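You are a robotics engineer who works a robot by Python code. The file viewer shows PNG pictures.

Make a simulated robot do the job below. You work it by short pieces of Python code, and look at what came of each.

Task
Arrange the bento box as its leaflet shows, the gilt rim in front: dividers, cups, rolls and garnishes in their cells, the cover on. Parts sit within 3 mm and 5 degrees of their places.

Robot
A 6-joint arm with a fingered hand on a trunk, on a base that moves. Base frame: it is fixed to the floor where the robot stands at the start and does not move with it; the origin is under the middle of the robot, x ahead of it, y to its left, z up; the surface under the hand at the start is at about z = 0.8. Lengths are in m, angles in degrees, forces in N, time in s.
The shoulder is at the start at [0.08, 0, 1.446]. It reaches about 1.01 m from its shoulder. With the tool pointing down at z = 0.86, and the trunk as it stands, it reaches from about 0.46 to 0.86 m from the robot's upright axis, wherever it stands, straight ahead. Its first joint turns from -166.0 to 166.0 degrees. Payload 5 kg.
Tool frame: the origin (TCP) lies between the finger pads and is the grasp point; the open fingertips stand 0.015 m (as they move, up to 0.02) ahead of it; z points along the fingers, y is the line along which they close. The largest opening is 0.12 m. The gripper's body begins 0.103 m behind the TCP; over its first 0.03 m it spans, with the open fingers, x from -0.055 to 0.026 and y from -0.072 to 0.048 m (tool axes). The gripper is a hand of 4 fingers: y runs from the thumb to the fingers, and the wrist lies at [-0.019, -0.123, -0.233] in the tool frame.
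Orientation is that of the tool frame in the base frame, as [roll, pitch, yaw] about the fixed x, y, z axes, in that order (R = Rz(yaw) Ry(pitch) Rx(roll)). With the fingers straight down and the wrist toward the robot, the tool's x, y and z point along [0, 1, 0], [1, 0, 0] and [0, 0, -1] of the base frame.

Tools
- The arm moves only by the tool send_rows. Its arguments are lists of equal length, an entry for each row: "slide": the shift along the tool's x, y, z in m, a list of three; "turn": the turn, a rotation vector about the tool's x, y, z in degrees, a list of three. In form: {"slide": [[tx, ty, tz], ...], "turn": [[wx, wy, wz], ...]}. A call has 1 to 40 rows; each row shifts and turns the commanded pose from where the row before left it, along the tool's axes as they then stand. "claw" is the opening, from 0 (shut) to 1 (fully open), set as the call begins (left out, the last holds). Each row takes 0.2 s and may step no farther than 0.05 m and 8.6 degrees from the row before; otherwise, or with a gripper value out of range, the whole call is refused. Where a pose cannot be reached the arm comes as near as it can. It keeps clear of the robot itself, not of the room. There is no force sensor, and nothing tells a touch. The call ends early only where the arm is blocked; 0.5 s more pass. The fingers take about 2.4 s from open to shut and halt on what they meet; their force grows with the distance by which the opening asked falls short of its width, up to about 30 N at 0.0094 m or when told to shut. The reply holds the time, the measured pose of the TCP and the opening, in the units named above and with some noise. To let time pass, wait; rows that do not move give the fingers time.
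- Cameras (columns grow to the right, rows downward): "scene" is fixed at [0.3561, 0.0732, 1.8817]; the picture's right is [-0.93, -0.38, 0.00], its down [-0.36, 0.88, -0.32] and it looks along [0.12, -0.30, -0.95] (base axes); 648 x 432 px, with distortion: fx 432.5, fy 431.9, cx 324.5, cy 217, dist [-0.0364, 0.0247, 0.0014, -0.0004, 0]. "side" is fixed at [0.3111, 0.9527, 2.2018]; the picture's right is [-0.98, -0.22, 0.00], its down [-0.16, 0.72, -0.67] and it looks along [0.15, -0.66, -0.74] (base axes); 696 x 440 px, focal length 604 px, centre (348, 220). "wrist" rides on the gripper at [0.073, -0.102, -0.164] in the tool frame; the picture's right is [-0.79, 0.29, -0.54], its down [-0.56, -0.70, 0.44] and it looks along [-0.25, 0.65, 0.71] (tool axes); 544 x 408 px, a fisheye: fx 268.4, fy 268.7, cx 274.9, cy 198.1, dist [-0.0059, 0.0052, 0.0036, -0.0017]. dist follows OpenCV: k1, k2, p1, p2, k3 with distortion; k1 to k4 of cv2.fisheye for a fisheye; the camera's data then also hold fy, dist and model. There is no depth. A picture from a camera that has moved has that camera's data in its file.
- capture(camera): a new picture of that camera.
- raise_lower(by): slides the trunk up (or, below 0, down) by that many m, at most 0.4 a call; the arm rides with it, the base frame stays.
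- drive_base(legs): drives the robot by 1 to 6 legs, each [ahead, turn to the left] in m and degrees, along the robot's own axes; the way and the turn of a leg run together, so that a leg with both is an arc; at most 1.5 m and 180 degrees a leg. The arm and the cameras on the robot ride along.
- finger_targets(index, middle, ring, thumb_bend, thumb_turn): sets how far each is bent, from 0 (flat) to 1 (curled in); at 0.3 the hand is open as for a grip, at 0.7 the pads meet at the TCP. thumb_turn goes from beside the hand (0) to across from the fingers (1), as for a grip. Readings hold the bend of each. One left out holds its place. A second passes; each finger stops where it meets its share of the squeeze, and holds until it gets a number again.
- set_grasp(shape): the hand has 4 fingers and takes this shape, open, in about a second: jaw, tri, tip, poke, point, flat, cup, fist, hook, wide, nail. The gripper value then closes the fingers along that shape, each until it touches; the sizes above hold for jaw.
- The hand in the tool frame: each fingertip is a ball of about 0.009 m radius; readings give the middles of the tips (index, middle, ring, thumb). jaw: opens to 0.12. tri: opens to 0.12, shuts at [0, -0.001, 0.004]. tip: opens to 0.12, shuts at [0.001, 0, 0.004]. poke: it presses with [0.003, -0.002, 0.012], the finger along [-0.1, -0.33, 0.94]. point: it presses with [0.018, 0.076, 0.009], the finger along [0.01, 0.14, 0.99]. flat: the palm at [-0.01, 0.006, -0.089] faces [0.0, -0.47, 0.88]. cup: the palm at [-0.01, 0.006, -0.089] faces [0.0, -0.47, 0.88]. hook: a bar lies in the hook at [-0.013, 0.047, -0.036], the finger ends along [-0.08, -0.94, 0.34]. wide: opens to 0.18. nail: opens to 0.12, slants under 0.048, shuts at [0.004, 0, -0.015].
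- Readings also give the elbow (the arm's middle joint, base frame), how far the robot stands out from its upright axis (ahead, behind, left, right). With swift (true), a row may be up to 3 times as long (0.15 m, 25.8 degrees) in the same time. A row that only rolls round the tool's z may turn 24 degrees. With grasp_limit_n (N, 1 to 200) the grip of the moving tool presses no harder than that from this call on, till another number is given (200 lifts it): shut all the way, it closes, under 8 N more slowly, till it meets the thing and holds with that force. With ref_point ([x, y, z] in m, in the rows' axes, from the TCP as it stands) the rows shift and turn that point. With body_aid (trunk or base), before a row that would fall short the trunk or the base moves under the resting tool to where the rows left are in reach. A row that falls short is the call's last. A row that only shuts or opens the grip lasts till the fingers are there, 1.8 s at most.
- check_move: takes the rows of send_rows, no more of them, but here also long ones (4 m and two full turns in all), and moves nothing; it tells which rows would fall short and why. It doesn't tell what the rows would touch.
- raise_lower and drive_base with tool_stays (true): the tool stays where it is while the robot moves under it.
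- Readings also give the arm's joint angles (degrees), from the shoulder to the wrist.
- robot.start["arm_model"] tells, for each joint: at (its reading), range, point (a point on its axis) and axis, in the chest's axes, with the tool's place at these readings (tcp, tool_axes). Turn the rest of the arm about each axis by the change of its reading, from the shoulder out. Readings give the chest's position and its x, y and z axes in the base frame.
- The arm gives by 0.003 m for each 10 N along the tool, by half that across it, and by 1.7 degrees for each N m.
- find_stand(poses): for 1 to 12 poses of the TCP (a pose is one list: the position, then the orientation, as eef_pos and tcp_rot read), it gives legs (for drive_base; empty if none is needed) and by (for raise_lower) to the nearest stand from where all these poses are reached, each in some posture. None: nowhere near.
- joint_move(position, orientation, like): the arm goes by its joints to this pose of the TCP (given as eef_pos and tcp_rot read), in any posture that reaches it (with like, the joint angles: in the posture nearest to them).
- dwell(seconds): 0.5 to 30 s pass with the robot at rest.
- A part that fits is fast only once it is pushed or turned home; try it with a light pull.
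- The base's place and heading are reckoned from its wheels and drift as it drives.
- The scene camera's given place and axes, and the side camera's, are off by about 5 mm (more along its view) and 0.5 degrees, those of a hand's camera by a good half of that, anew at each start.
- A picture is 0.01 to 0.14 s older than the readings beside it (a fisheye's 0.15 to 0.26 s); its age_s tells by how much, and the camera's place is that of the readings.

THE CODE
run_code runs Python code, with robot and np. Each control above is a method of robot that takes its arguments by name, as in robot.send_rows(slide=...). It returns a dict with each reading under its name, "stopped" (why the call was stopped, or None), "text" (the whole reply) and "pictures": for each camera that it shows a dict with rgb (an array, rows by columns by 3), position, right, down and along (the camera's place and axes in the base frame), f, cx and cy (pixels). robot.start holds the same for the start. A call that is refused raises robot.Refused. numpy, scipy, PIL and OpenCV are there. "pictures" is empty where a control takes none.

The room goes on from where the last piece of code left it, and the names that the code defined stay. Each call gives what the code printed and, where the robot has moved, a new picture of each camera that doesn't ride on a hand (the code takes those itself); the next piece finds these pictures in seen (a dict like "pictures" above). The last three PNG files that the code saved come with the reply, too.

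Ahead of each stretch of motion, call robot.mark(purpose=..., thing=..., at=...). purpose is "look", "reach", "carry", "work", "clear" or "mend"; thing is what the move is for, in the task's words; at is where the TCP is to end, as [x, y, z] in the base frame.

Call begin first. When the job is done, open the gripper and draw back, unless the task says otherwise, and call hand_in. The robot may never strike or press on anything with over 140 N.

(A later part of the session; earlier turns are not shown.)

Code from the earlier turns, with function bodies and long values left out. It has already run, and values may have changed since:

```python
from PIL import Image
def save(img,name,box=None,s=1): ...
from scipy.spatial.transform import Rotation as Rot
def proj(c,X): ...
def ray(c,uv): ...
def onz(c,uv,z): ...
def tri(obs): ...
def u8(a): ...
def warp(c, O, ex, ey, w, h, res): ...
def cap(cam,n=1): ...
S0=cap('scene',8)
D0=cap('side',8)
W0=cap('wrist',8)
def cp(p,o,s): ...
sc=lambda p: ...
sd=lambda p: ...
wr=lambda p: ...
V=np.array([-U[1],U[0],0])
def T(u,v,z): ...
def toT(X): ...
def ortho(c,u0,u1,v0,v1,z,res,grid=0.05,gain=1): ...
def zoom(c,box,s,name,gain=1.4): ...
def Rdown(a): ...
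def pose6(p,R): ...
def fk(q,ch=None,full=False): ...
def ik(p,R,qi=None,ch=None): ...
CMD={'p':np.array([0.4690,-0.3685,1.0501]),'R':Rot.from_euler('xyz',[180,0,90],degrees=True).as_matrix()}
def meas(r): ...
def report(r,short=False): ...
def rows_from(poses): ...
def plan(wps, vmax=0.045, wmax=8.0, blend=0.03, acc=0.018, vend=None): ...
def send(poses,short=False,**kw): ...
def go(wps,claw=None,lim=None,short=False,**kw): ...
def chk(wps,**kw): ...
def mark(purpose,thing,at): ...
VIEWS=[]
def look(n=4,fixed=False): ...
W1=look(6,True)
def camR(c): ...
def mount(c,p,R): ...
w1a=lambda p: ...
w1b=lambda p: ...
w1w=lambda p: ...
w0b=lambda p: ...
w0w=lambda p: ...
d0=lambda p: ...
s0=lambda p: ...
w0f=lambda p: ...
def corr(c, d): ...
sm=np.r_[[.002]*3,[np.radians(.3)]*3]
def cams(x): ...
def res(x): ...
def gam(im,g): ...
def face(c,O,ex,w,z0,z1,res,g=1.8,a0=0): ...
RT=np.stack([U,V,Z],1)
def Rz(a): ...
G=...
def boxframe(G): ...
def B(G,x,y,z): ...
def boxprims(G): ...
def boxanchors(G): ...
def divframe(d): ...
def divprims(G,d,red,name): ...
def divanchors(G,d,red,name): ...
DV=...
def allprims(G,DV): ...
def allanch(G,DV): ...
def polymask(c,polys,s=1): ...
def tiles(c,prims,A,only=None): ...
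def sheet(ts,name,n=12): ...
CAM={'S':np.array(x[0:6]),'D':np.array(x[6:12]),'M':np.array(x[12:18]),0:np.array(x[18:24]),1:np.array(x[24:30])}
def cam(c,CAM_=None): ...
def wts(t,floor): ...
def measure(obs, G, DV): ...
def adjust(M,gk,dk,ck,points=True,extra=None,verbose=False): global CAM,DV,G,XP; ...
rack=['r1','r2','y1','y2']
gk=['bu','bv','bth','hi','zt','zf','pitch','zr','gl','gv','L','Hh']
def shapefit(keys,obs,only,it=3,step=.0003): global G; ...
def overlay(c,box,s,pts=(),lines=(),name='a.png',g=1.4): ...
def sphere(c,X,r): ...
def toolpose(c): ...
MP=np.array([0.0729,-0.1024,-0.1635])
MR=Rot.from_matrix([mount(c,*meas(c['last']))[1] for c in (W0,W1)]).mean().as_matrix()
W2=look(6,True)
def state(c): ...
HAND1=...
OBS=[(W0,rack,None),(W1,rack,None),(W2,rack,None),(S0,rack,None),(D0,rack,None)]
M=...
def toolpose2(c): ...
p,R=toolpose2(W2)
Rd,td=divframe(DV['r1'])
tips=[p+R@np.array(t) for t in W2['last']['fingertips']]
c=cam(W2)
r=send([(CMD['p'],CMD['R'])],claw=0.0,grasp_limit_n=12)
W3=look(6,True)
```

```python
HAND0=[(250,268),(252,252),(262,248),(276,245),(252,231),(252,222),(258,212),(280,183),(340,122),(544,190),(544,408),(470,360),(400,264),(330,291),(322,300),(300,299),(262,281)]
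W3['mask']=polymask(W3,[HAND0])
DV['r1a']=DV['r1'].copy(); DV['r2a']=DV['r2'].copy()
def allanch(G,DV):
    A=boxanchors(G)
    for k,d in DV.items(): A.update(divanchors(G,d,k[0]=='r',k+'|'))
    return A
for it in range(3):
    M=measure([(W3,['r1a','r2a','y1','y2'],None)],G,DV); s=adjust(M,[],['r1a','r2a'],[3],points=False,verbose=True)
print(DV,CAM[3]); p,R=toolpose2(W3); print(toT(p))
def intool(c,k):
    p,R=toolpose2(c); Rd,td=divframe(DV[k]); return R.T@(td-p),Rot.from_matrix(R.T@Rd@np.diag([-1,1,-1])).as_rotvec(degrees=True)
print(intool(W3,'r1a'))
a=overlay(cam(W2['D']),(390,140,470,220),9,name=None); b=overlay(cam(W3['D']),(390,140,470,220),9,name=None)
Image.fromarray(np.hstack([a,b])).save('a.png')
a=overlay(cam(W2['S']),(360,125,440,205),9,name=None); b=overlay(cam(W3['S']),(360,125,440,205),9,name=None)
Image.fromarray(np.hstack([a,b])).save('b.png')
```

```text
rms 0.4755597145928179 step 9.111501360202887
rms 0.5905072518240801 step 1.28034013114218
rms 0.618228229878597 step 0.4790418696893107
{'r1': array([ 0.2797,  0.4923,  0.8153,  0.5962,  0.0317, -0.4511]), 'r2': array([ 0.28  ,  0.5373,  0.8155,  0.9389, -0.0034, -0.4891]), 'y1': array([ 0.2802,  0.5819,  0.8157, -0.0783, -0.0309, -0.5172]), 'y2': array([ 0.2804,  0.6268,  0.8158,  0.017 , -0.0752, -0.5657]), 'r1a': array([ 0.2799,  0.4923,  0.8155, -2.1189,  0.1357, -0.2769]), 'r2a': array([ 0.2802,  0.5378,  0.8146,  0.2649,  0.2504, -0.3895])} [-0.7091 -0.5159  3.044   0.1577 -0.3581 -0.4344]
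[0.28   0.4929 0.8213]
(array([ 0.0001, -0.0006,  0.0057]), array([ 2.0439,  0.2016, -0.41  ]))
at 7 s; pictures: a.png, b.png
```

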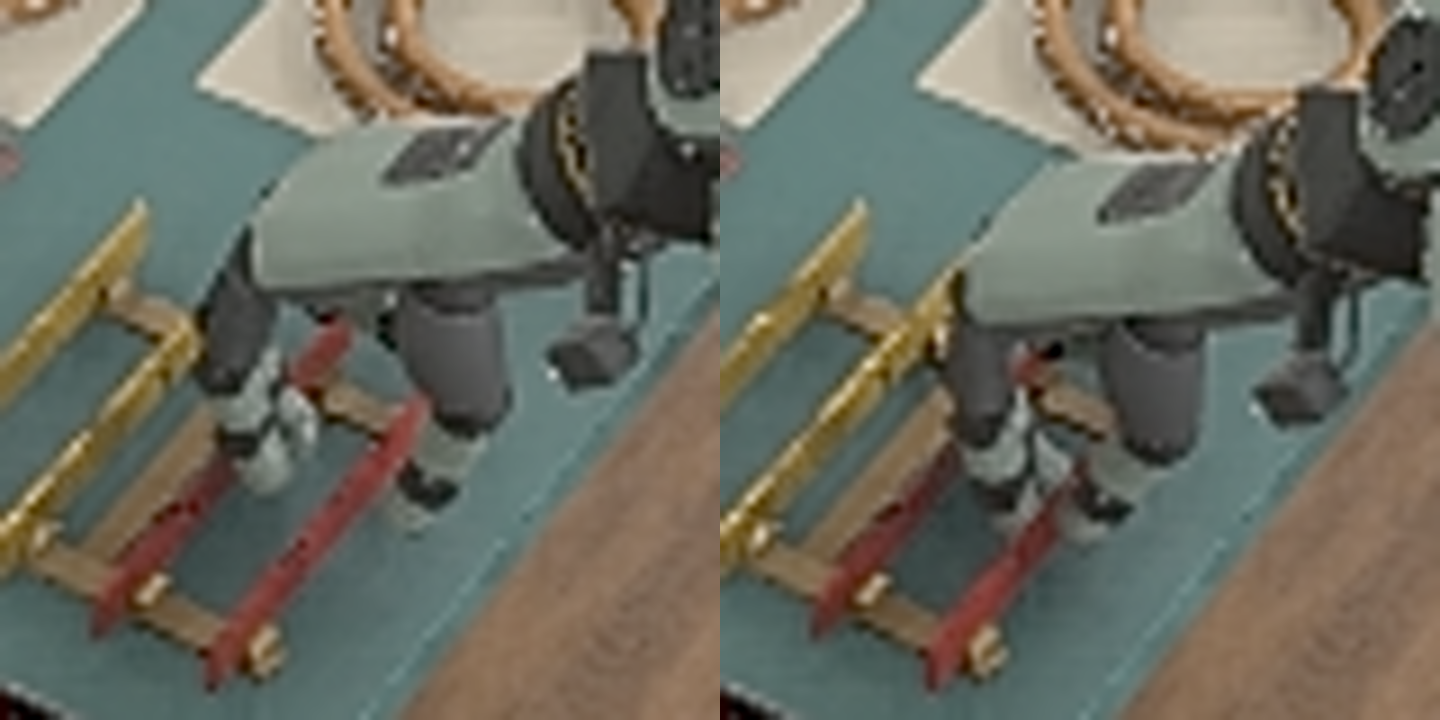

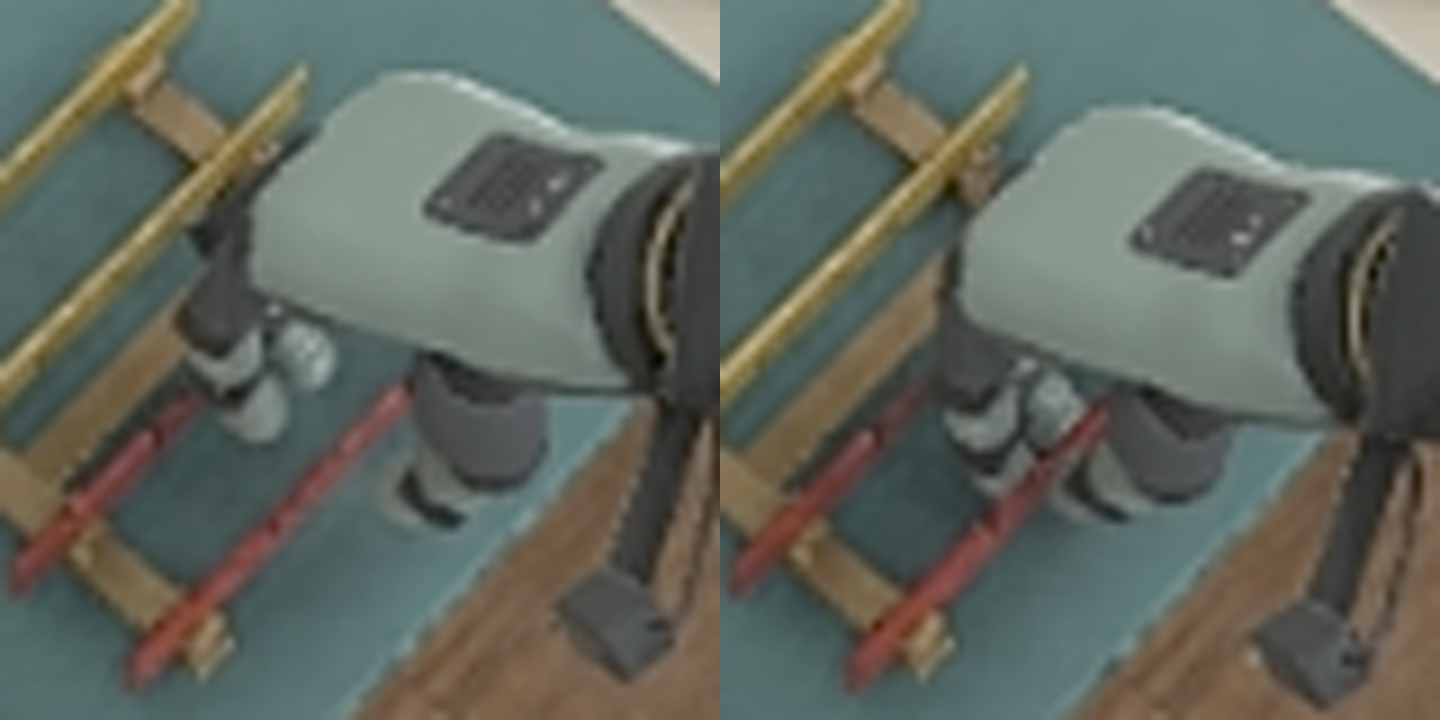

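```python
def go(wps,claw=None,lim=None,short=False,settle=0,**kw):
    k={}
    if claw is not None: k['claw']=float(claw)
    if lim is not None: k['grasp_limit_n']=lim
    ps=plan(wps,**kw); ps+=[ps[-1]]*settle
    return send(ps,short,**k)
def zat(p,z): return np.array([p[0],p[1],z])
slot=B(G,0,0.031,0); print(toT(slot))
hov=zat(slot+V*0.0006,0.856); Rh=Rdown(-0.7)
mark('carry','red divider',zat(hov,0.827))
r=go([(zat(CMD['p'],0.882),CMD['R']),(zat(hov,0.882),Rh),(hov,Rh)],vmax=.04,acc=.012,blend=.025,settle=1)
W4=look(6,True); zoom(W4,(60,40,400,340),4,'w.png',1.6); state(W4)
```

```text
[0.0308 0.6098 0.    ]
t 10.4 stop None | T [0.0313 0.6081 0.8579] err(mm) [ 0.5 -2.3  1.9] rot err [-0.1   0.    0.05] gap 0.0 chest z 1.4461
   tips [[0.0112, 0.0084, 0.0047], [-0.0115, 0.0079, 0.004], [-0.0332, -0.0049, -0.0778], [-0.0003, -0.0089, 0.0036]] q [31.7, 5.9, 0.0, 98.2, 6.4, -67.8, -10.5]
cam-based T [0.0304 0.6093 0.8551] err [-0.4 -1.2 -0.9] rot err [-0.15 -0.04 -0.02]
at 10 s; pictures: scene, side, w.png
```

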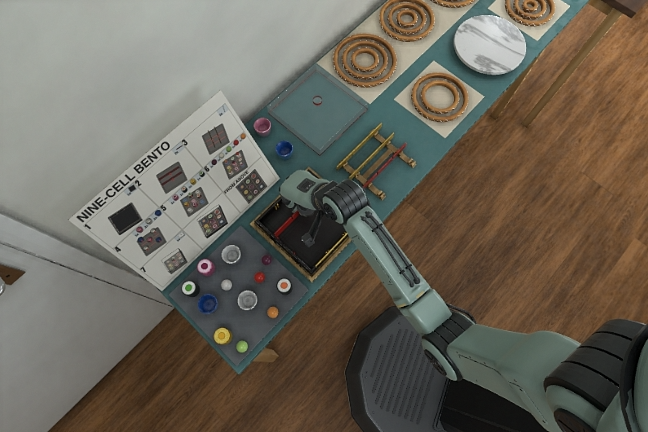

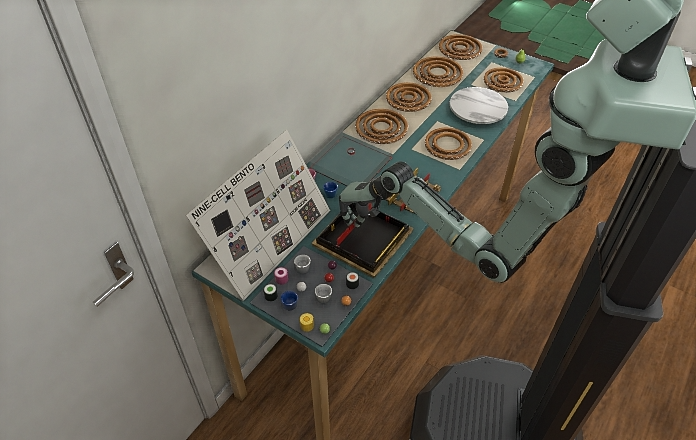

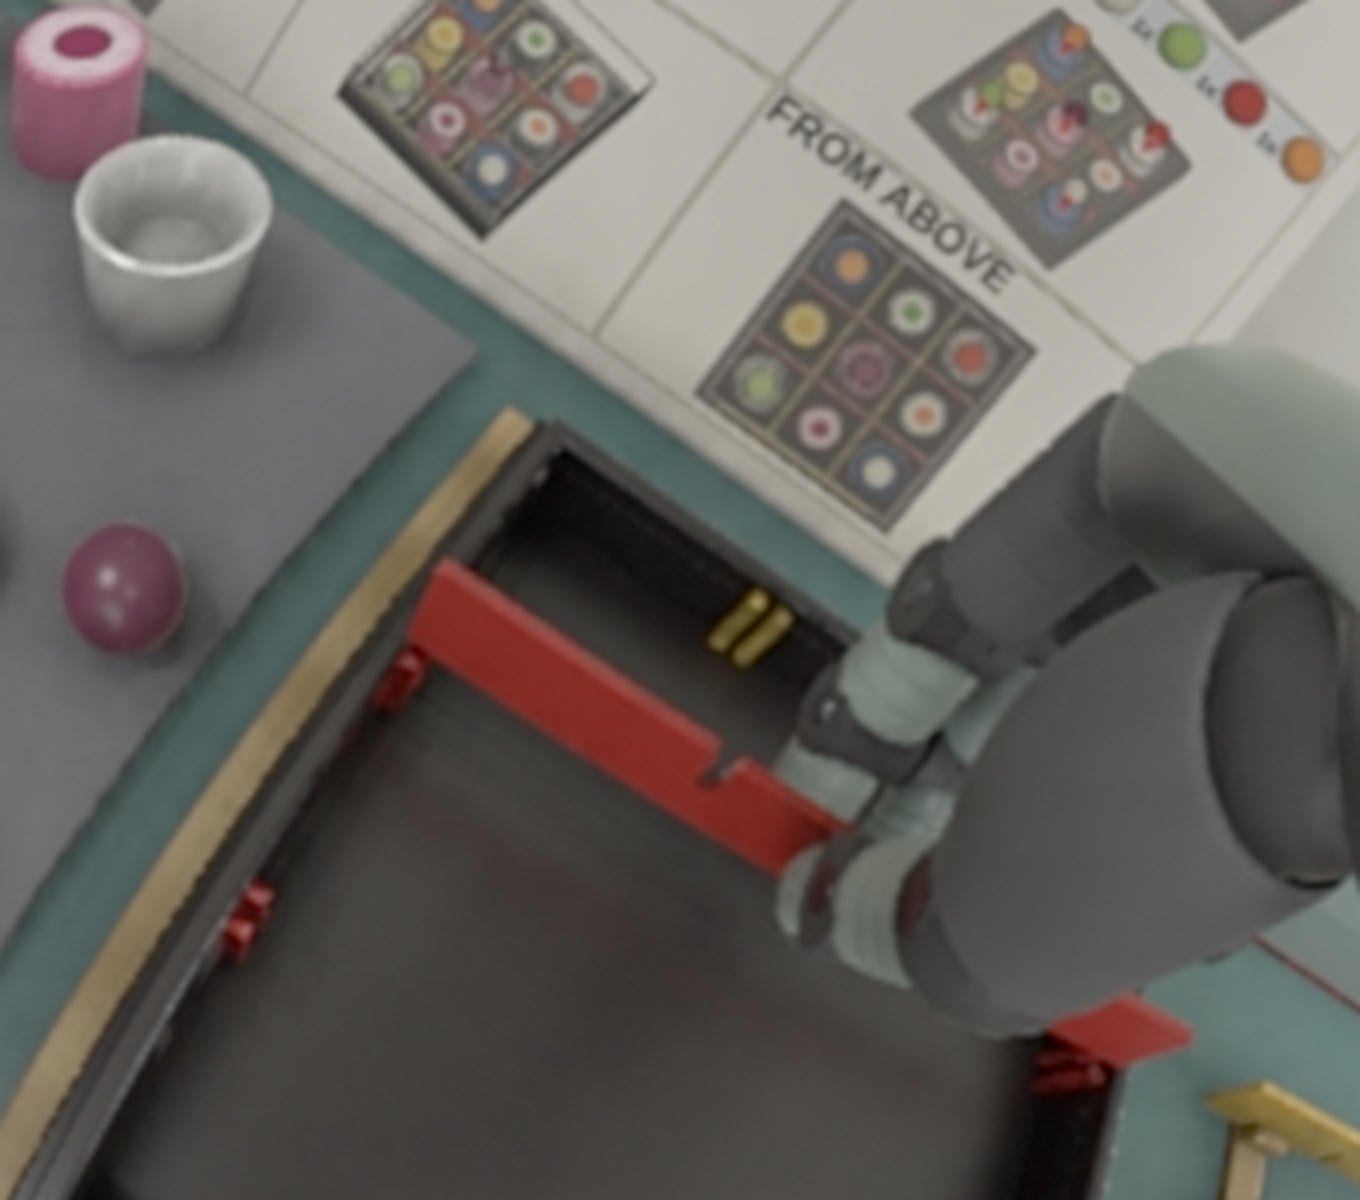

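```python
W4['mask']=polymask(W4,[HAND0])
def held(c,rel,yaw0=0):
    # table pose of a divider from its place in the hand
    p,R=toolpose2(c); Rd=R@Rot.from_rotvec(rel[1],degrees=True).as_matrix()@np.diag([-1,1,-1])
    return np.r_[toT(p+R@rel[0]),Rot.from_matrix(RT.T@Rd@Rz(-yaw0)).as_rotvec(degrees=True),yaw0]
def ends(k,axis=0):
    R,t=divframe(DV[k]); Rb,tb=boxframe(G); out=[]
    for s in (-1,1):
        for h in (-1,1): out.append(Rb.T@(R@[s*G['L']/2,0,h*G['Hh']/2]+t-tb))
    return np.round(np.array(out)*1000,2)
DV['r1h']=held(W4,intool(W3,'r1a'))
for it in range(4):
    M=measure([(W4,['r1h','r2','y1','y2'],None)],G,DV); s=adjust(M,[],['r1h'],[4],points=False,verbose=True)
print(DV['r1h'],CAM[4]); print(ends('r1h')); print(intool(W4,'r1h')); sheet(M[0][4],'a.png',13)
def wire(k):
    R,t=divframe(DV[k]); L,H,th=G['L']/2,G['Hh']/2,G['th']/2; out=[]
    for y in (-th,th):
        cs=[(-L,y,-H),(L,y,-H),(L,y,H),(-L,y,H),(-L,y,-H)]
        out.append(np.vstack([np.linspace(R@a+t,R@np.array(b)+t,12) for a,b in zip(np.array(cs[:-1]),cs[1:])]))
    return out
a=overlay(cam(W4['S']),(255,180,350,260),8,lines=wire('r1h'),name=None); b=overlay(cam(W4['D']),(320,185,415,265),8,lines=wire('r1h'),name=None)
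Image.fromarray(np.hstack([a,b])).save('b.png')
```

```text
rms 0.7538203162816757 step 5.6728062975658275
rms 0.6361505019315242 step 0.7546808040398323
rms 0.5919696660262419 step 0.7824006547002939
rms 0.6112865628670806 step 0.48171677752656084
[ 0.029   0.6083  0.85   -3.8571  0.2171  0.0111  0.    ] [-2.0481 -0.914   0.2261  1.1285  0.614   0.322 ]
[[-93.77  27.85 838.4 ]
 [-93.7   29.45 862.21]
 [ 90.23  29.51 837.7 ]
 [ 90.31  31.11 861.51]]
(array([ 0.    , -0.0015,  0.0048]), array([ 3.8362,  0.2254, -0.7174]))
at 10 s; pictures: a.png, b.png
```

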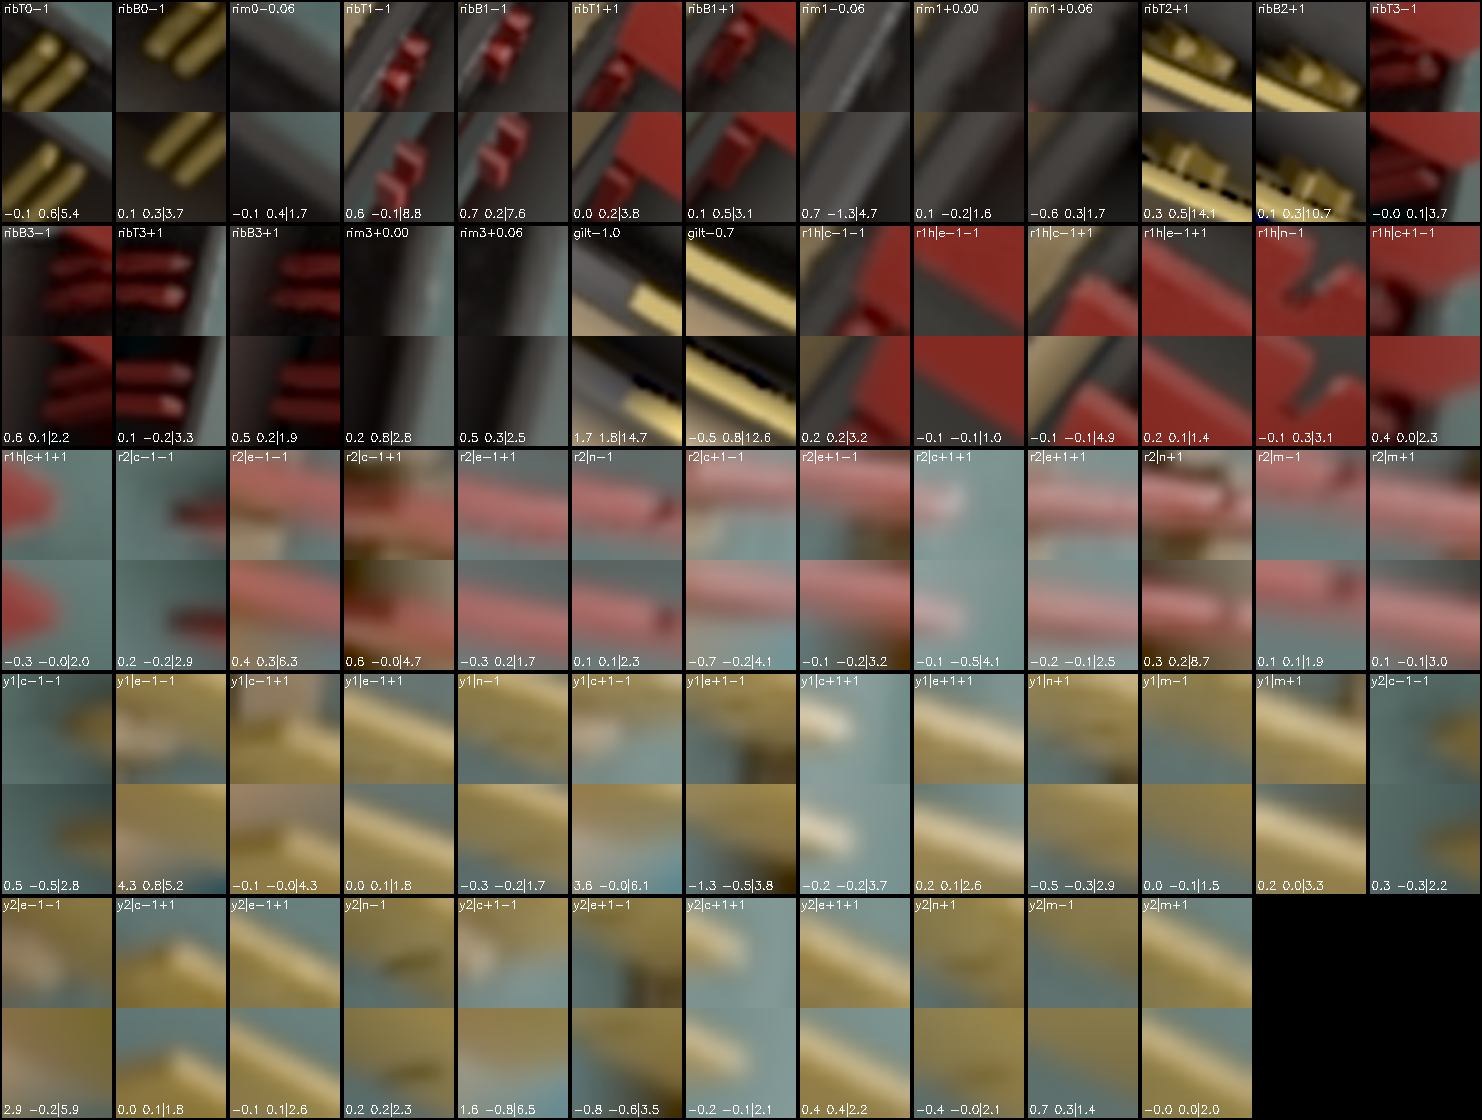

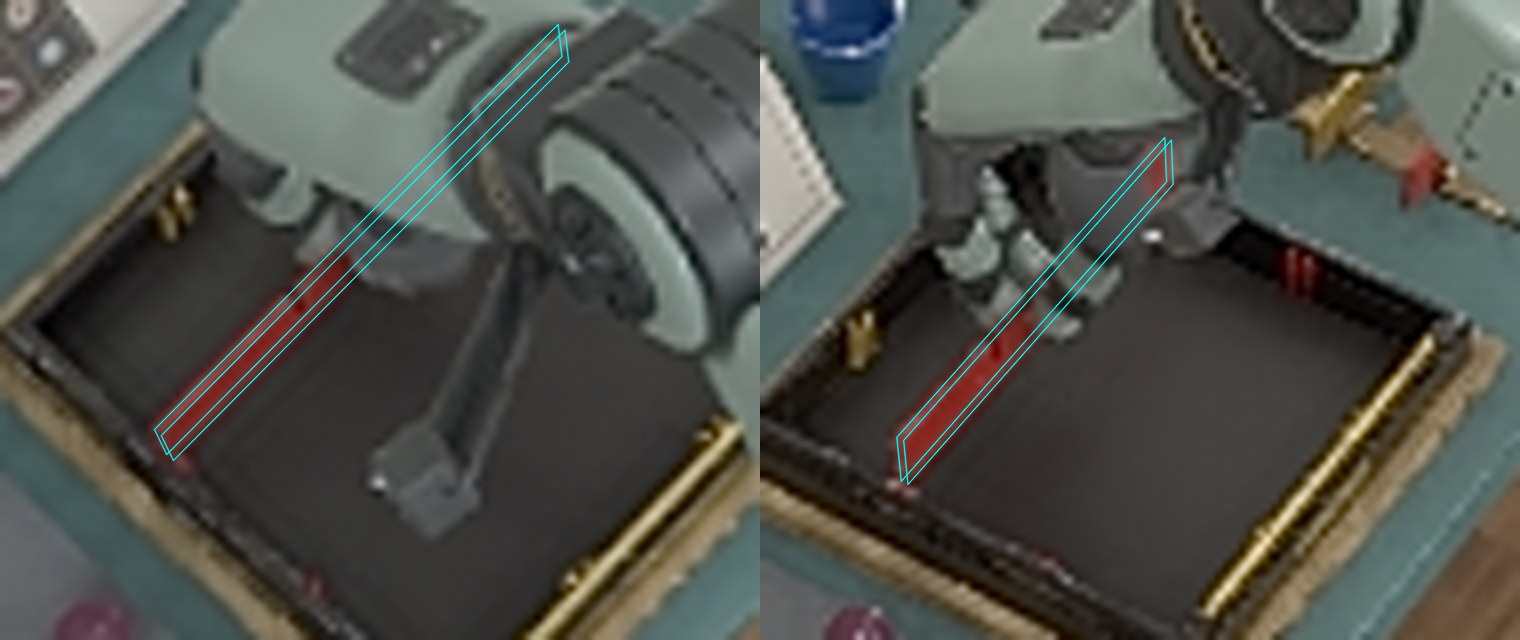

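```python
S4,D4=W4['S'],W4['D']
S4['mask']=polymask(S4,[[(278,180),(350,160),(420,260),(360,250),(325,222),(315,249),(300,246),(300,232),(310,217),(298,215),(290,213),(280,203)]])
D4['mask']=polymask(D4,[[(338,185),(440,170),(440,230),(385,215),(372,219),(360,228),(354,226),(338,218)]])
OBS=[(W0,rack,None),(W1,rack,None),(W2,rack,None),(S0,rack,None),(D0,rack,None),(W4,['r1h','r2','y1','y2'],None),(S4,['r1h'],['r1h']),(D4,['r1h'],['r1h'])]
for it in range(3):
    M=measure(OBS,G,DV); s=adjust(M,gk,rack+['r1h'],['S','D','M',0,1,2,4],verbose=True)
print({k:round(float(v),4) for k,v in G.items()}); print(DV['r1h'],CAM); print(ends('r1h')); print(intool(W4,'r1h'))
sheet({**{k:v for k,v in M[5][4].items() if k[:2] not in('y1','y2','r2')},**{'S'+k:v for k,v in M[6][4].items()},**{'D'+k:v for k,v in M[7][4].items()}},'a.png',13)
```

```text
rms 0.5392950498485445 step 2.1321651662880705
rms 0.5429704801907392 step 0.46765337157432163
rms 0.5443368791758737 step 0.4492959475692038
{'bu': 0.0302, 'bv': 0.578, 'bth': -0.4765, 'hi': 0.0933, 'tw': 0.004, 'zt': 0.8339, 'zf': 0.81, 'pitch': 0.0616, 'gap': 0.004, 'rw': 0.003, 'rd': 0.005, 'zr': 0.8312, 'rc': 0.001, 'gl': 0.0801, 'gw': 0.004, 'gv': 0.0953, 'ho': 0.1, 'zl': 0.827, 'L': 0.1834, 'Hh': 0.0237, 'th': 0.003, 'nw': 0.0035, 'nc': 0.0012, 'zb': 0.808, 'hb': 0.112}
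[ 0.0285  0.6076  0.8509 -3.8645  0.0634 -0.1643  0.    ] {'S': array([-0.6139,  0.0802, -0.0754, -0.2668, -0.1842,  1.6077]), 'D': array([ 0.2532,  0.3206, -0.052 ,  0.0347, -0.1214,  0.0671]), 'M': array([ 0.2478,  0.1905, -0.1187,  0.4978, -0.4661,  0.3176]), 0: array([-0.6484,  0.7059,  1.8502,  0.3474, -0.4324,  1.4082]), 1: array([ 0.8557,  0.6808, -0.1682,  0.233 , -4.9254, -2.1579]), 2: array([ 0.6375, -0.7089, -2.0666, -0.8544,  0.5832, -0.0886]), 3: array([-0.7091, -0.5159,  3.044 ,  0.1577, -0.3581, -0.4344]), 4: array([-0.7269, -0.6014,  0.1345,  0.3197,  0.4466,  0.2512])}
[[-93.64  28.29 839.15]
 [-93.62  29.89 862.82]
 [ 89.72  29.28 838.97]
 [ 89.73  30.88 862.63]]
(array([ 0.0014, -0.002 ,  0.0042]), array([ 3.7676,  0.0868, -0.5736]))
at 10 s; pictures: a.png
```

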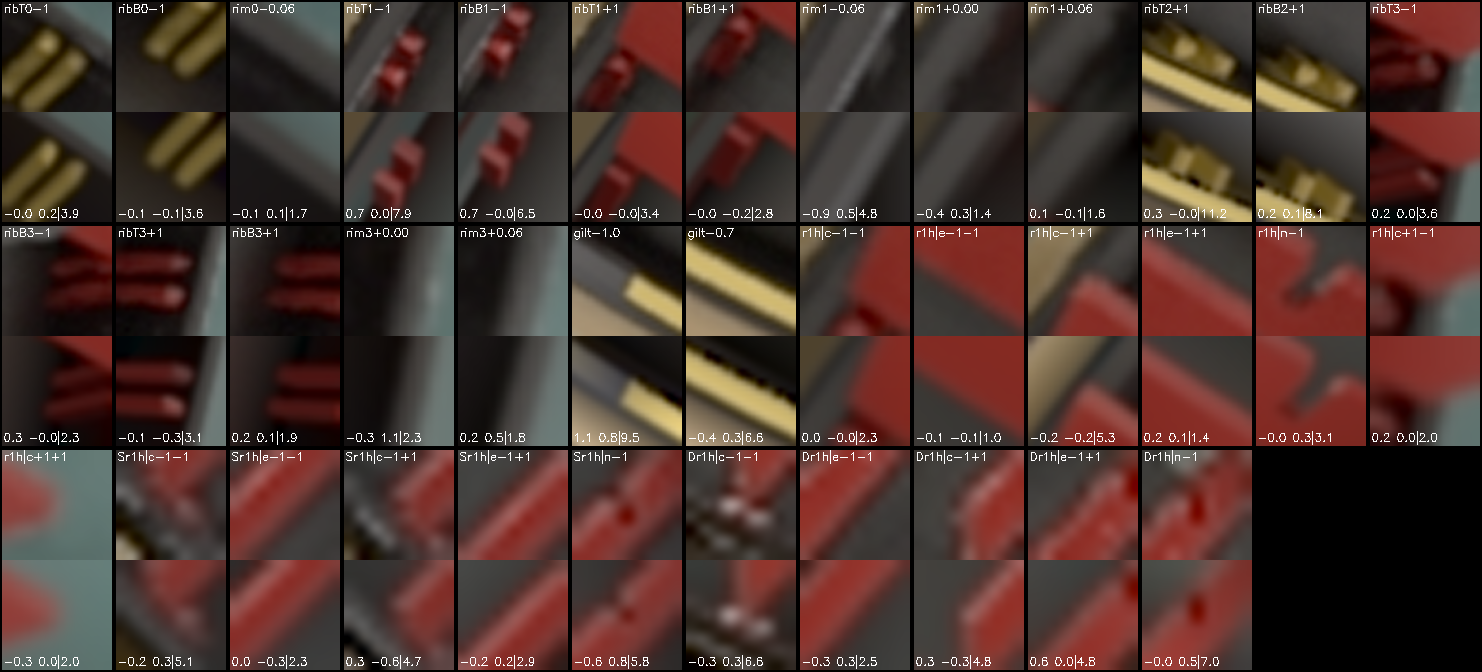

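```python
def aim(k,x,y,zbot,yaw0=0,gain=1):
    Rc,tc=divframe(DV[k]); Rb,tb=boxframe(G); Rd=Rb@Rz(yaw0); td=B(G,x,y,zbot+G['Hh']/2)
    dR=Rd@Rc.T
    return td+dR@(CMD['p']-tc),dR@CMD['R']
p,R=aim('r1h',0,G['pitch']/2,G['zt']+0.001); print(toT(p-CMD['p']))
rel=intool(W4,'r1h')
r=go([(p,R)],vmax=.01,wmax=2,acc=.004,settle=1)
def remeasure(k,rel,others,yaw0=0,Smask=None,Dmask=None,its=4,n=6):
    c=look(n,True); c['mask']=polymask(c,[HAND0]); DV[k]=held(c,rel,yaw0); obs=[(c,[k]+others,None)]
    for key,m in (('S',Smask),('D',Dmask)):
        if m is not None: c[key]['mask']=m; obs.append((c[key],[k],[k]))
    for it in range(its):
        M=measure(obs,G,DV); s=adjust(M,[],[k],[c['id']],points=False)
    print('rms',np.sqrt(np.mean(s.fun**2)),DV[k],CAM[c['id']]); print(ends(k)); print(intool(c,k)); c['M']=M
    return c
W5=remeasure('r1h',rel,['r2','y1','y2'],0,S4['mask'],D4['mask']); zoom(W5,(100,140,400,340),4.5,'w.png',1.8)
```

```text
[ 0.002   0.0008 -0.004 ]
t 11.7 stop None | T [0.0332 0.61   0.8532] err(mm) [ 0.4 -1.3  1.2] rot err [ 0.04  0.02 -0.04] gap 0.0 chest z 1.4461
   tips [[0.0112, 0.0084, 0.0047], [-0.0115, 0.0079, 0.004], [-0.0332, -0.0049, -0.0778], [-0.0003, -0.0089, 0.0036]] q [32.1, 3.6, 0.0, 98.7, 7.3, -62.1, -11.1]
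rms 0.7270611786195474 [ 0.0311  0.6087  0.8469 -0.1592  0.1365 -0.6928  0.    ] [-1.4787 -0.4603  1.1152 -3.9959 -1.8888  0.9311]
[[-91.07  31.02 835.23]
 [-91.01  31.08 858.94]
 [ 92.28  30.32 834.79]
 [ 92.34  30.39 858.51]]
(array([ 0.0014, -0.002 ,  0.0041]), array([ 3.7048,  0.1329, -0.5736]))
at 12 s; pictures: scene, side, w.png
```

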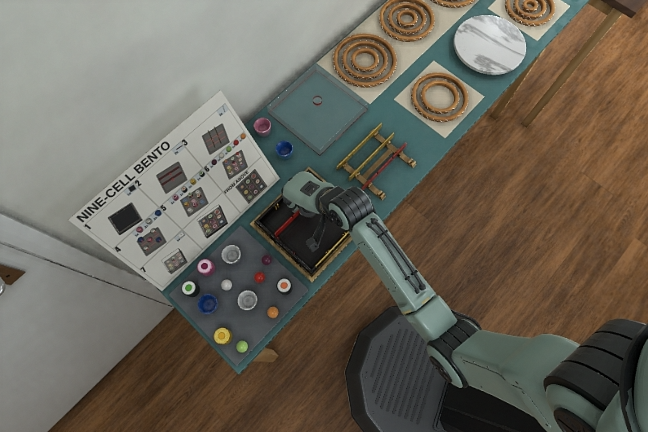

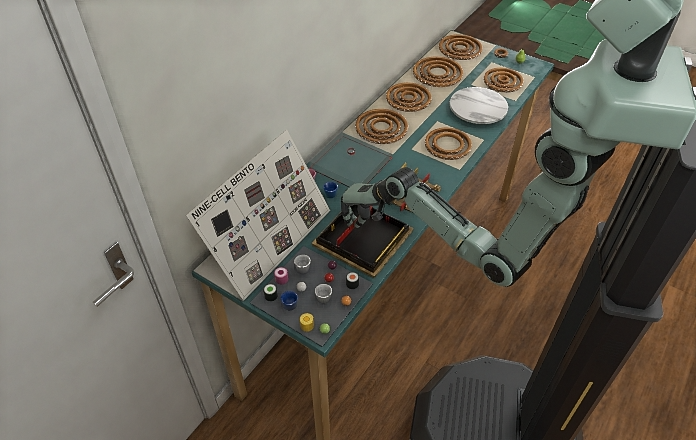

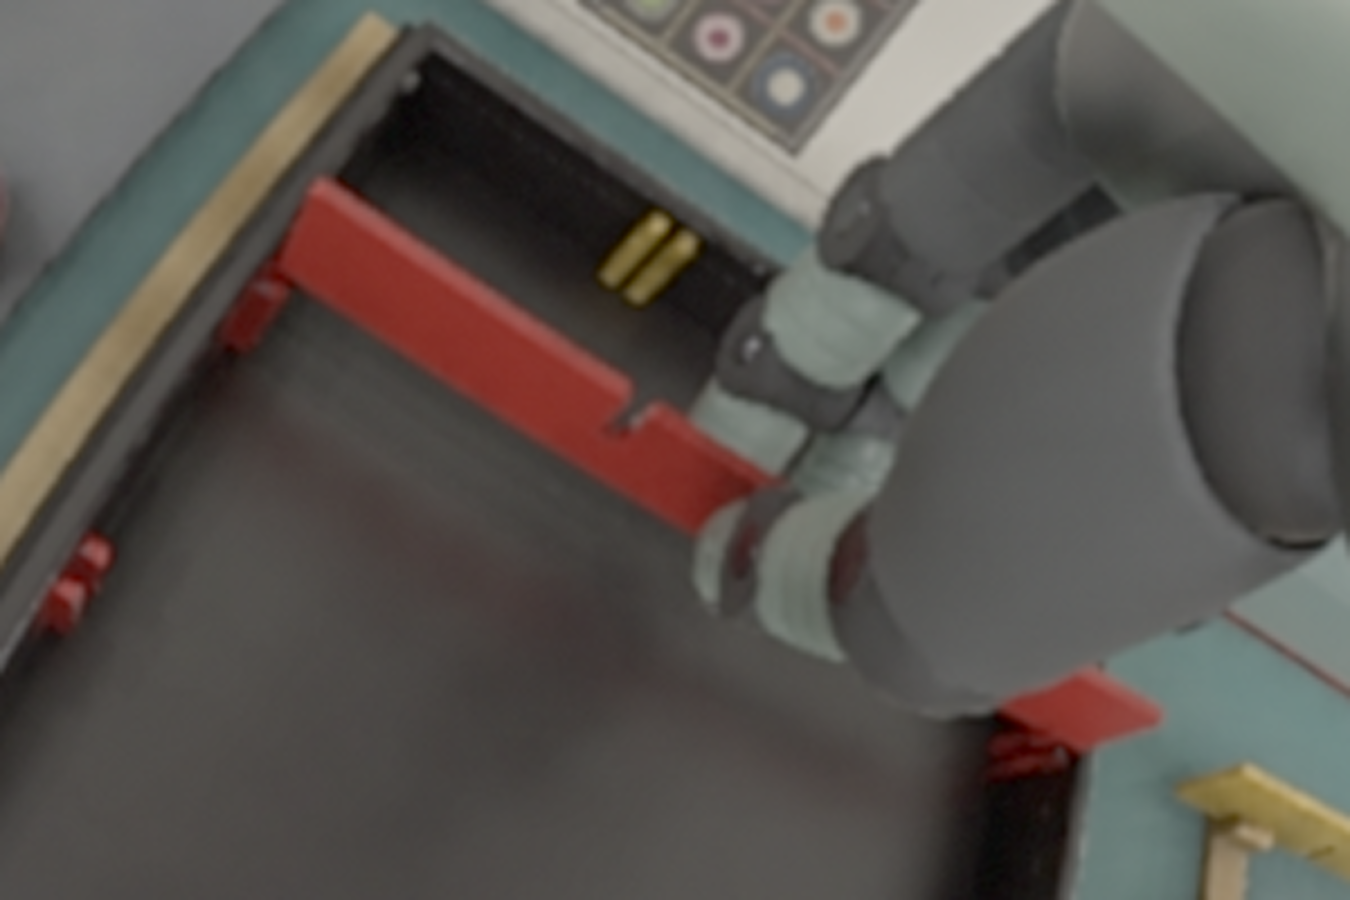

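```python
rel=intool(W5,'r1h')
p,R=aim('r1h',0,G['pitch']/2,G['zt']-0.010); print(toT(p-CMD['p']))
r=go([(zat(p,CMD['p'][2]-.001),R),(p,R)],vmax=.004,wmax=2,acc=.003,blend=.001,settle=1)
W6=remeasure('r1h',rel,['r2','y1','y2'],0,S4['mask'],D4['mask']); zoom(W6,(100,140,400,340),4.5,'w.png',1.8)
```

```text
[-0.0007  0.0001 -0.0111]
t 13.0 stop None | T [0.0323 0.6104 0.8404] err(mm) [ 0.2 -0.9 -0.5] rot err [-0.03 -0.04 -0.26] gap 0.0 chest z 1.4461
   tips [[0.0112, 0.0084, 0.0047], [-0.0115, 0.0079, 0.004], [-0.0332, -0.0049, -0.0778], [-0.0003, -0.0089, 0.0036]] q [32.1, 3.5, 0.0, 97.0, 7.3, -60.2, -11.3]
rms 0.679111247132933 [ 0.0295  0.6076  0.8363 -3.0491 -1.5023 -0.8635  0.    ] [ 0.0206 -1.9729 -0.0977 -0.1037 -0.1146  0.0408]
[[-92.28  29.47 822.04]
 [-92.9   30.73 845.71]
 [ 91.01  28.36 826.92]
 [ 90.39  29.62 850.59]]
(array([ 0.0019, -0.0027,  0.0041]), array([ 6.8589, -1.3157, -0.3738]))
at 13 s; pictures: scene, side, w.png
```

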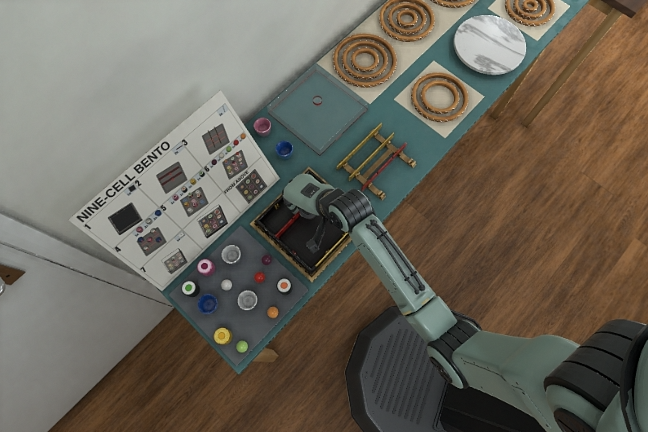

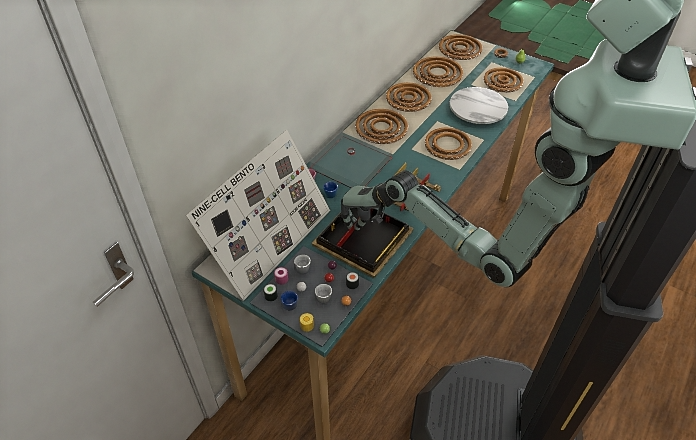

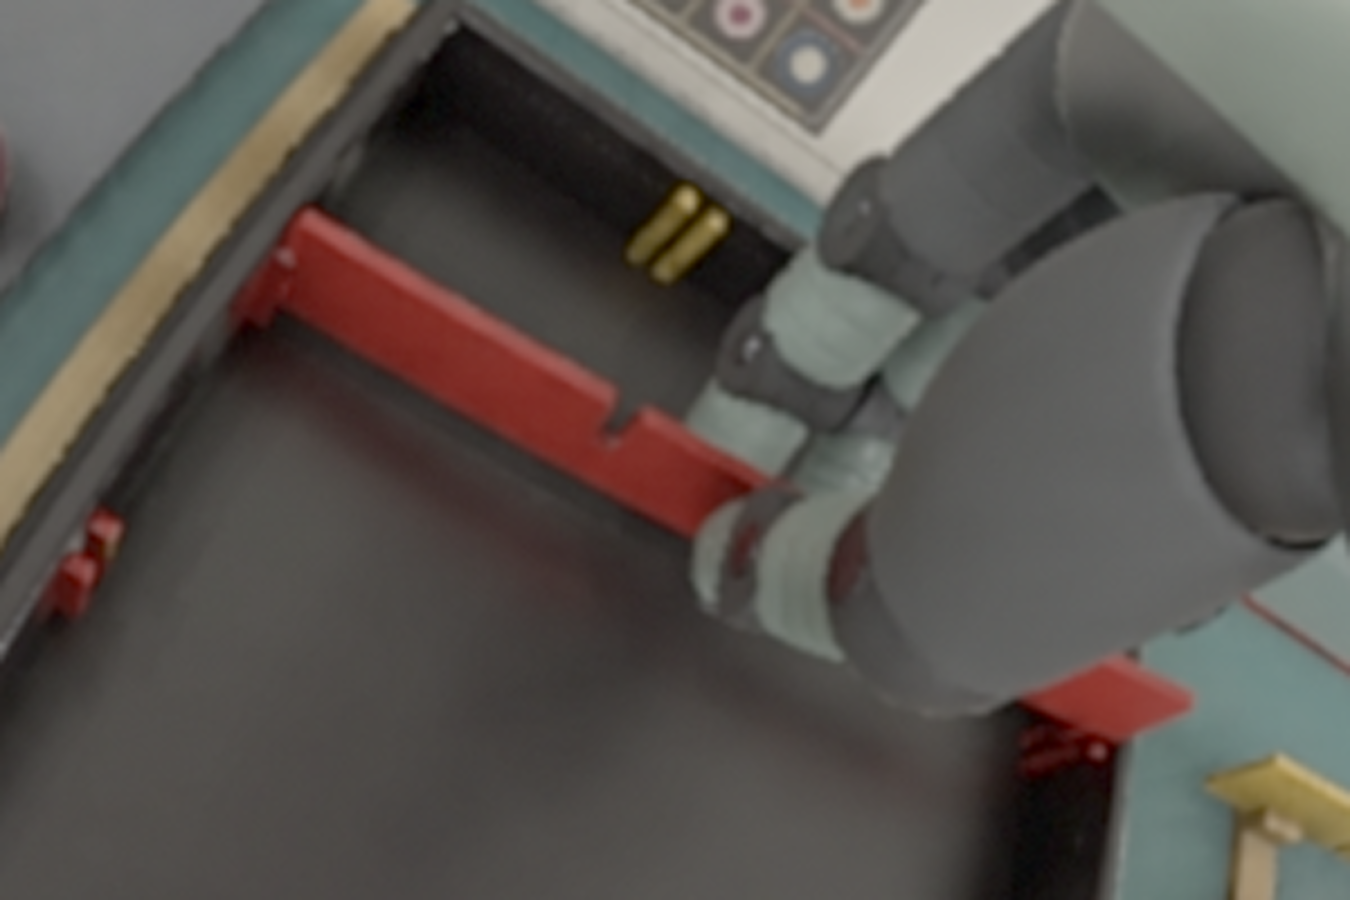

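```python
DV['r1h'][3:6]=[-.2,-2.8,-.7]; DV['r1h'][:3]=[.0305,.6087,.837]
obs=[(W6,['r1h','r2','y1','y2'],None),(W6['S'],['r1h'],['r1h']),(W6['D'],['r1h'],['r1h'])]
for it in range(5):
    M=measure(obs,G,DV); s=adjust(M,[],['r1h'],[6],points=False); print(np.sqrt(np.mean(s.fun**2)),DV['r1h'])
print(ends('r1h')); print(intool(W6,'r1h'))
sheet({**{k:v for k,v in M[0][4].items() if k[:2] not in('y1','y2','r2')},**{'S'+k:v for k,v in M[1][4].items()},**{'D'+k:v for k,v in M[2][4].items()}},'a.png',13)
def boxwire(G):
    out=[]
    for h,z in ((G['hi'],G['zt']),(G['hi']+G['tw'],G['zt'])):
        cs=[B(G,a*h,b*h,z) for a,b in ((-1,-1),(1,-1),(1,1),(-1,1),(-1,-1))]
        out.append((np.vstack([np.linspace(a,b,16) for a,b in zip(cs[:-1],cs[1:])]),(255,255,0)))
    return out
ims=[overlay(cam(c),(315,275,375,325),11,name=None,g=2) for c in (W5,W6)]
ims2=[overlay(cam(W6),(315,275,375,325),11,lines=wire('r1h')+boxwire(G),name=None,g=2),overlay(cam(W6),(135,175,195,225),11,lines=wire('r1h')+boxwire(G),name=None,g=2)]
Image.fromarray(np.vstack([np.hstack(ims),np.hstack(ims2)])).save('b.png')
```

```text
0.6715423159591668 [ 0.0299  0.6082  0.8377 -0.5933 -3.122  -0.8666  0.    ]
0.6669531363079858 [ 0.0294  0.6077  0.8385 -1.1203 -3.1597 -0.7838  0.    ]
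0.6603217070868593 [ 0.0294  0.6077  0.8386 -0.9185 -3.3712 -0.7558  0.    ]
0.6722799582308399 [ 0.0295  0.6077  0.8387 -1.2183 -3.4903 -0.6223  0.    ]
0.6614414493059074 [ 0.0294  0.6078  0.8388 -1.3627 -3.6959 -0.554   0.    ]
[[-91.74  29.57 821.02]
 [-93.27  30.13 844.68]
 [ 91.24  29.46 832.86]
 [ 89.71  30.02 856.52]]
(array([ 0.0019, -0.0023,  0.0016]), array([ 5.1386, -3.4711, -0.7553]))
at 13 s; pictures: a.png, b.png
```

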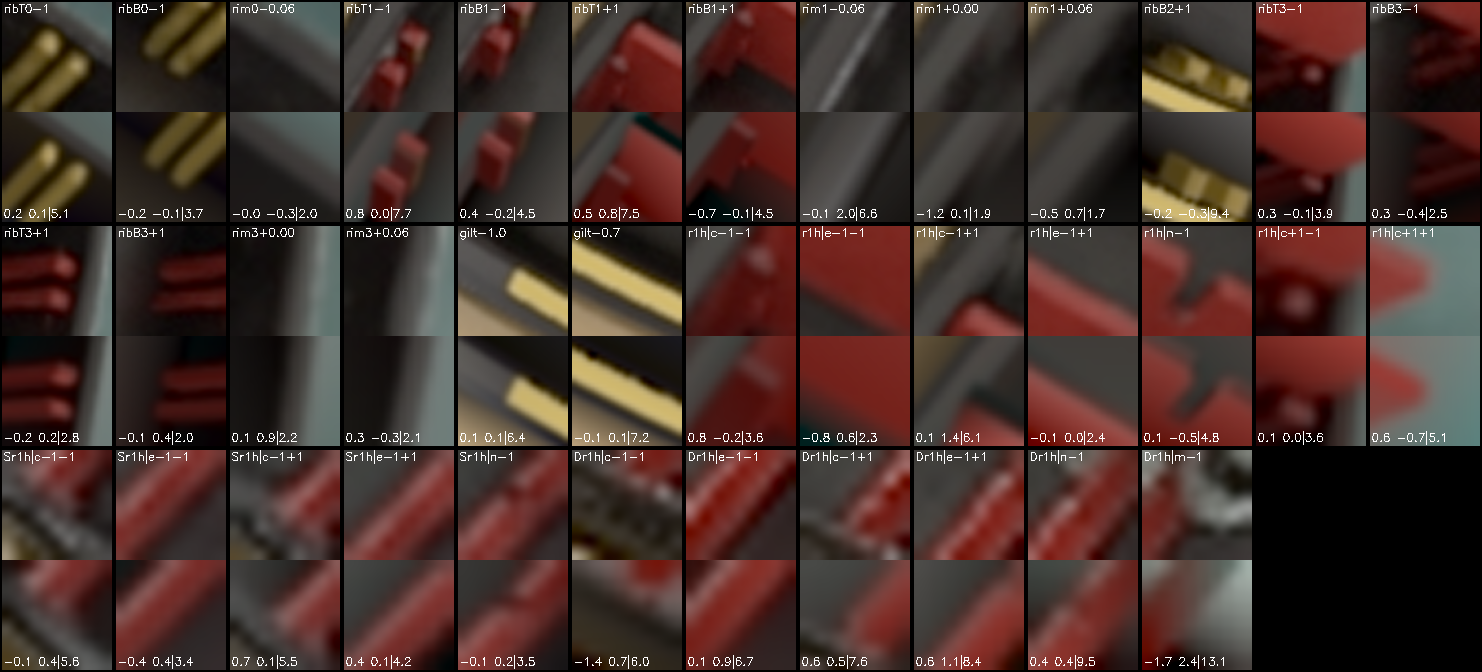

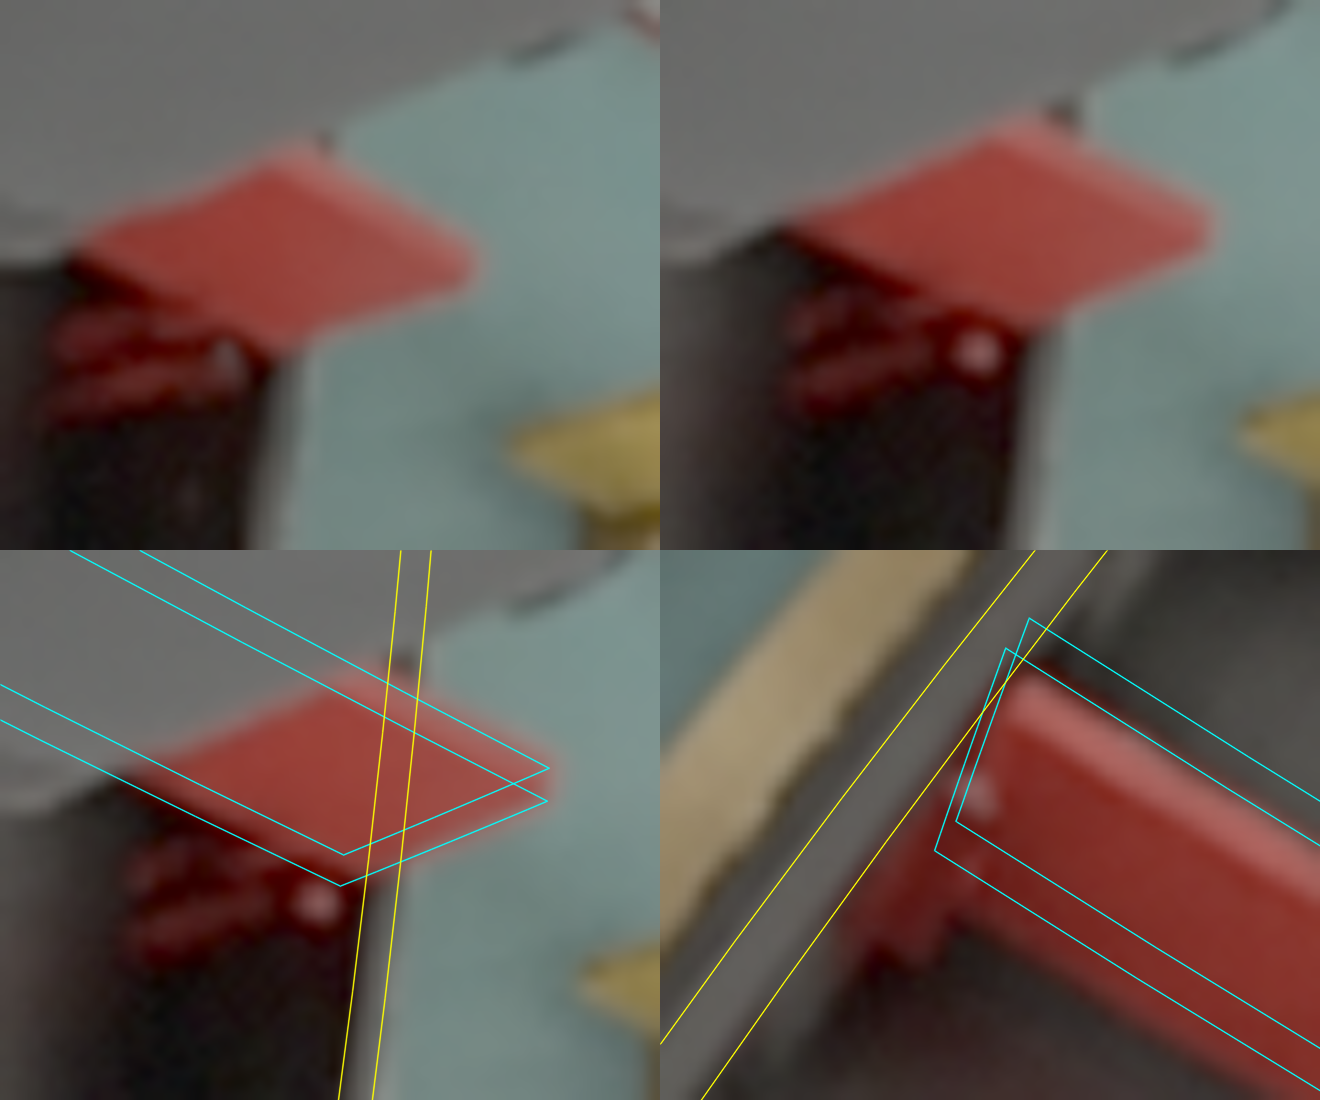

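```python
DV['r1h'][3:6]=[-.2,-5.3,-.7]; DV['r1h'][:3]=[.0315,.6087,.837]
for it in range(6):
    M=measure(obs,G,DV); s=adjust(M,[],['r1h'],[6],points=False); print(np.sqrt(np.mean(s.fun**2)),DV['r1h'])
print(ends('r1h')); print(intool(W6,'r1h'))
ims2=[overlay(cam(W6),(315,275,375,325),11,lines=wire('r1h')+boxwire(G),name=None,g=2),overlay(cam(W6),(135,175,195,225),11,lines=wire('r1h')+boxwire(G),name=None,g=2)]
Image.fromarray(np.hstack(ims2)).save('b.png')
overlay(cam(W6),(60,130,390,408),4.4,lines=boxwire(G),name='a.png',g=2.2);
```

```text
0.7296417846545024 [ 0.0309  0.6087  0.8369 -0.3996 -5.357  -0.5294  0.    ]
0.7001658555986674 [ 0.0307  0.6088  0.8362 -0.1964 -5.7595 -0.589   0.    ]
0.6566053503321048 [ 0.0307  0.609   0.8356 -0.1843 -6.037  -0.7193  0.    ]
0.6409327005192353 [ 0.0306  0.609   0.8355 -0.2527 -6.0884 -0.7551  0.    ]
0.6417710100463944 [ 0.0307  0.609   0.8354 -0.253  -6.1491 -0.7807  0.    ]
0.6345759788784707 [ 0.0307  0.609   0.8353 -0.2533 -6.1794 -0.7991  0.    ]
[[-89.65  31.46 813.65]
 [-92.2   31.56 837.23]
 [ 92.64  30.47 833.39]
 [ 90.08  30.57 856.97]]
(array([ 0.0007, -0.0013,  0.0052]), array([ 3.9996, -5.9495, -0.5907]))
at 13 s; pictures: b.png, a.png
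```

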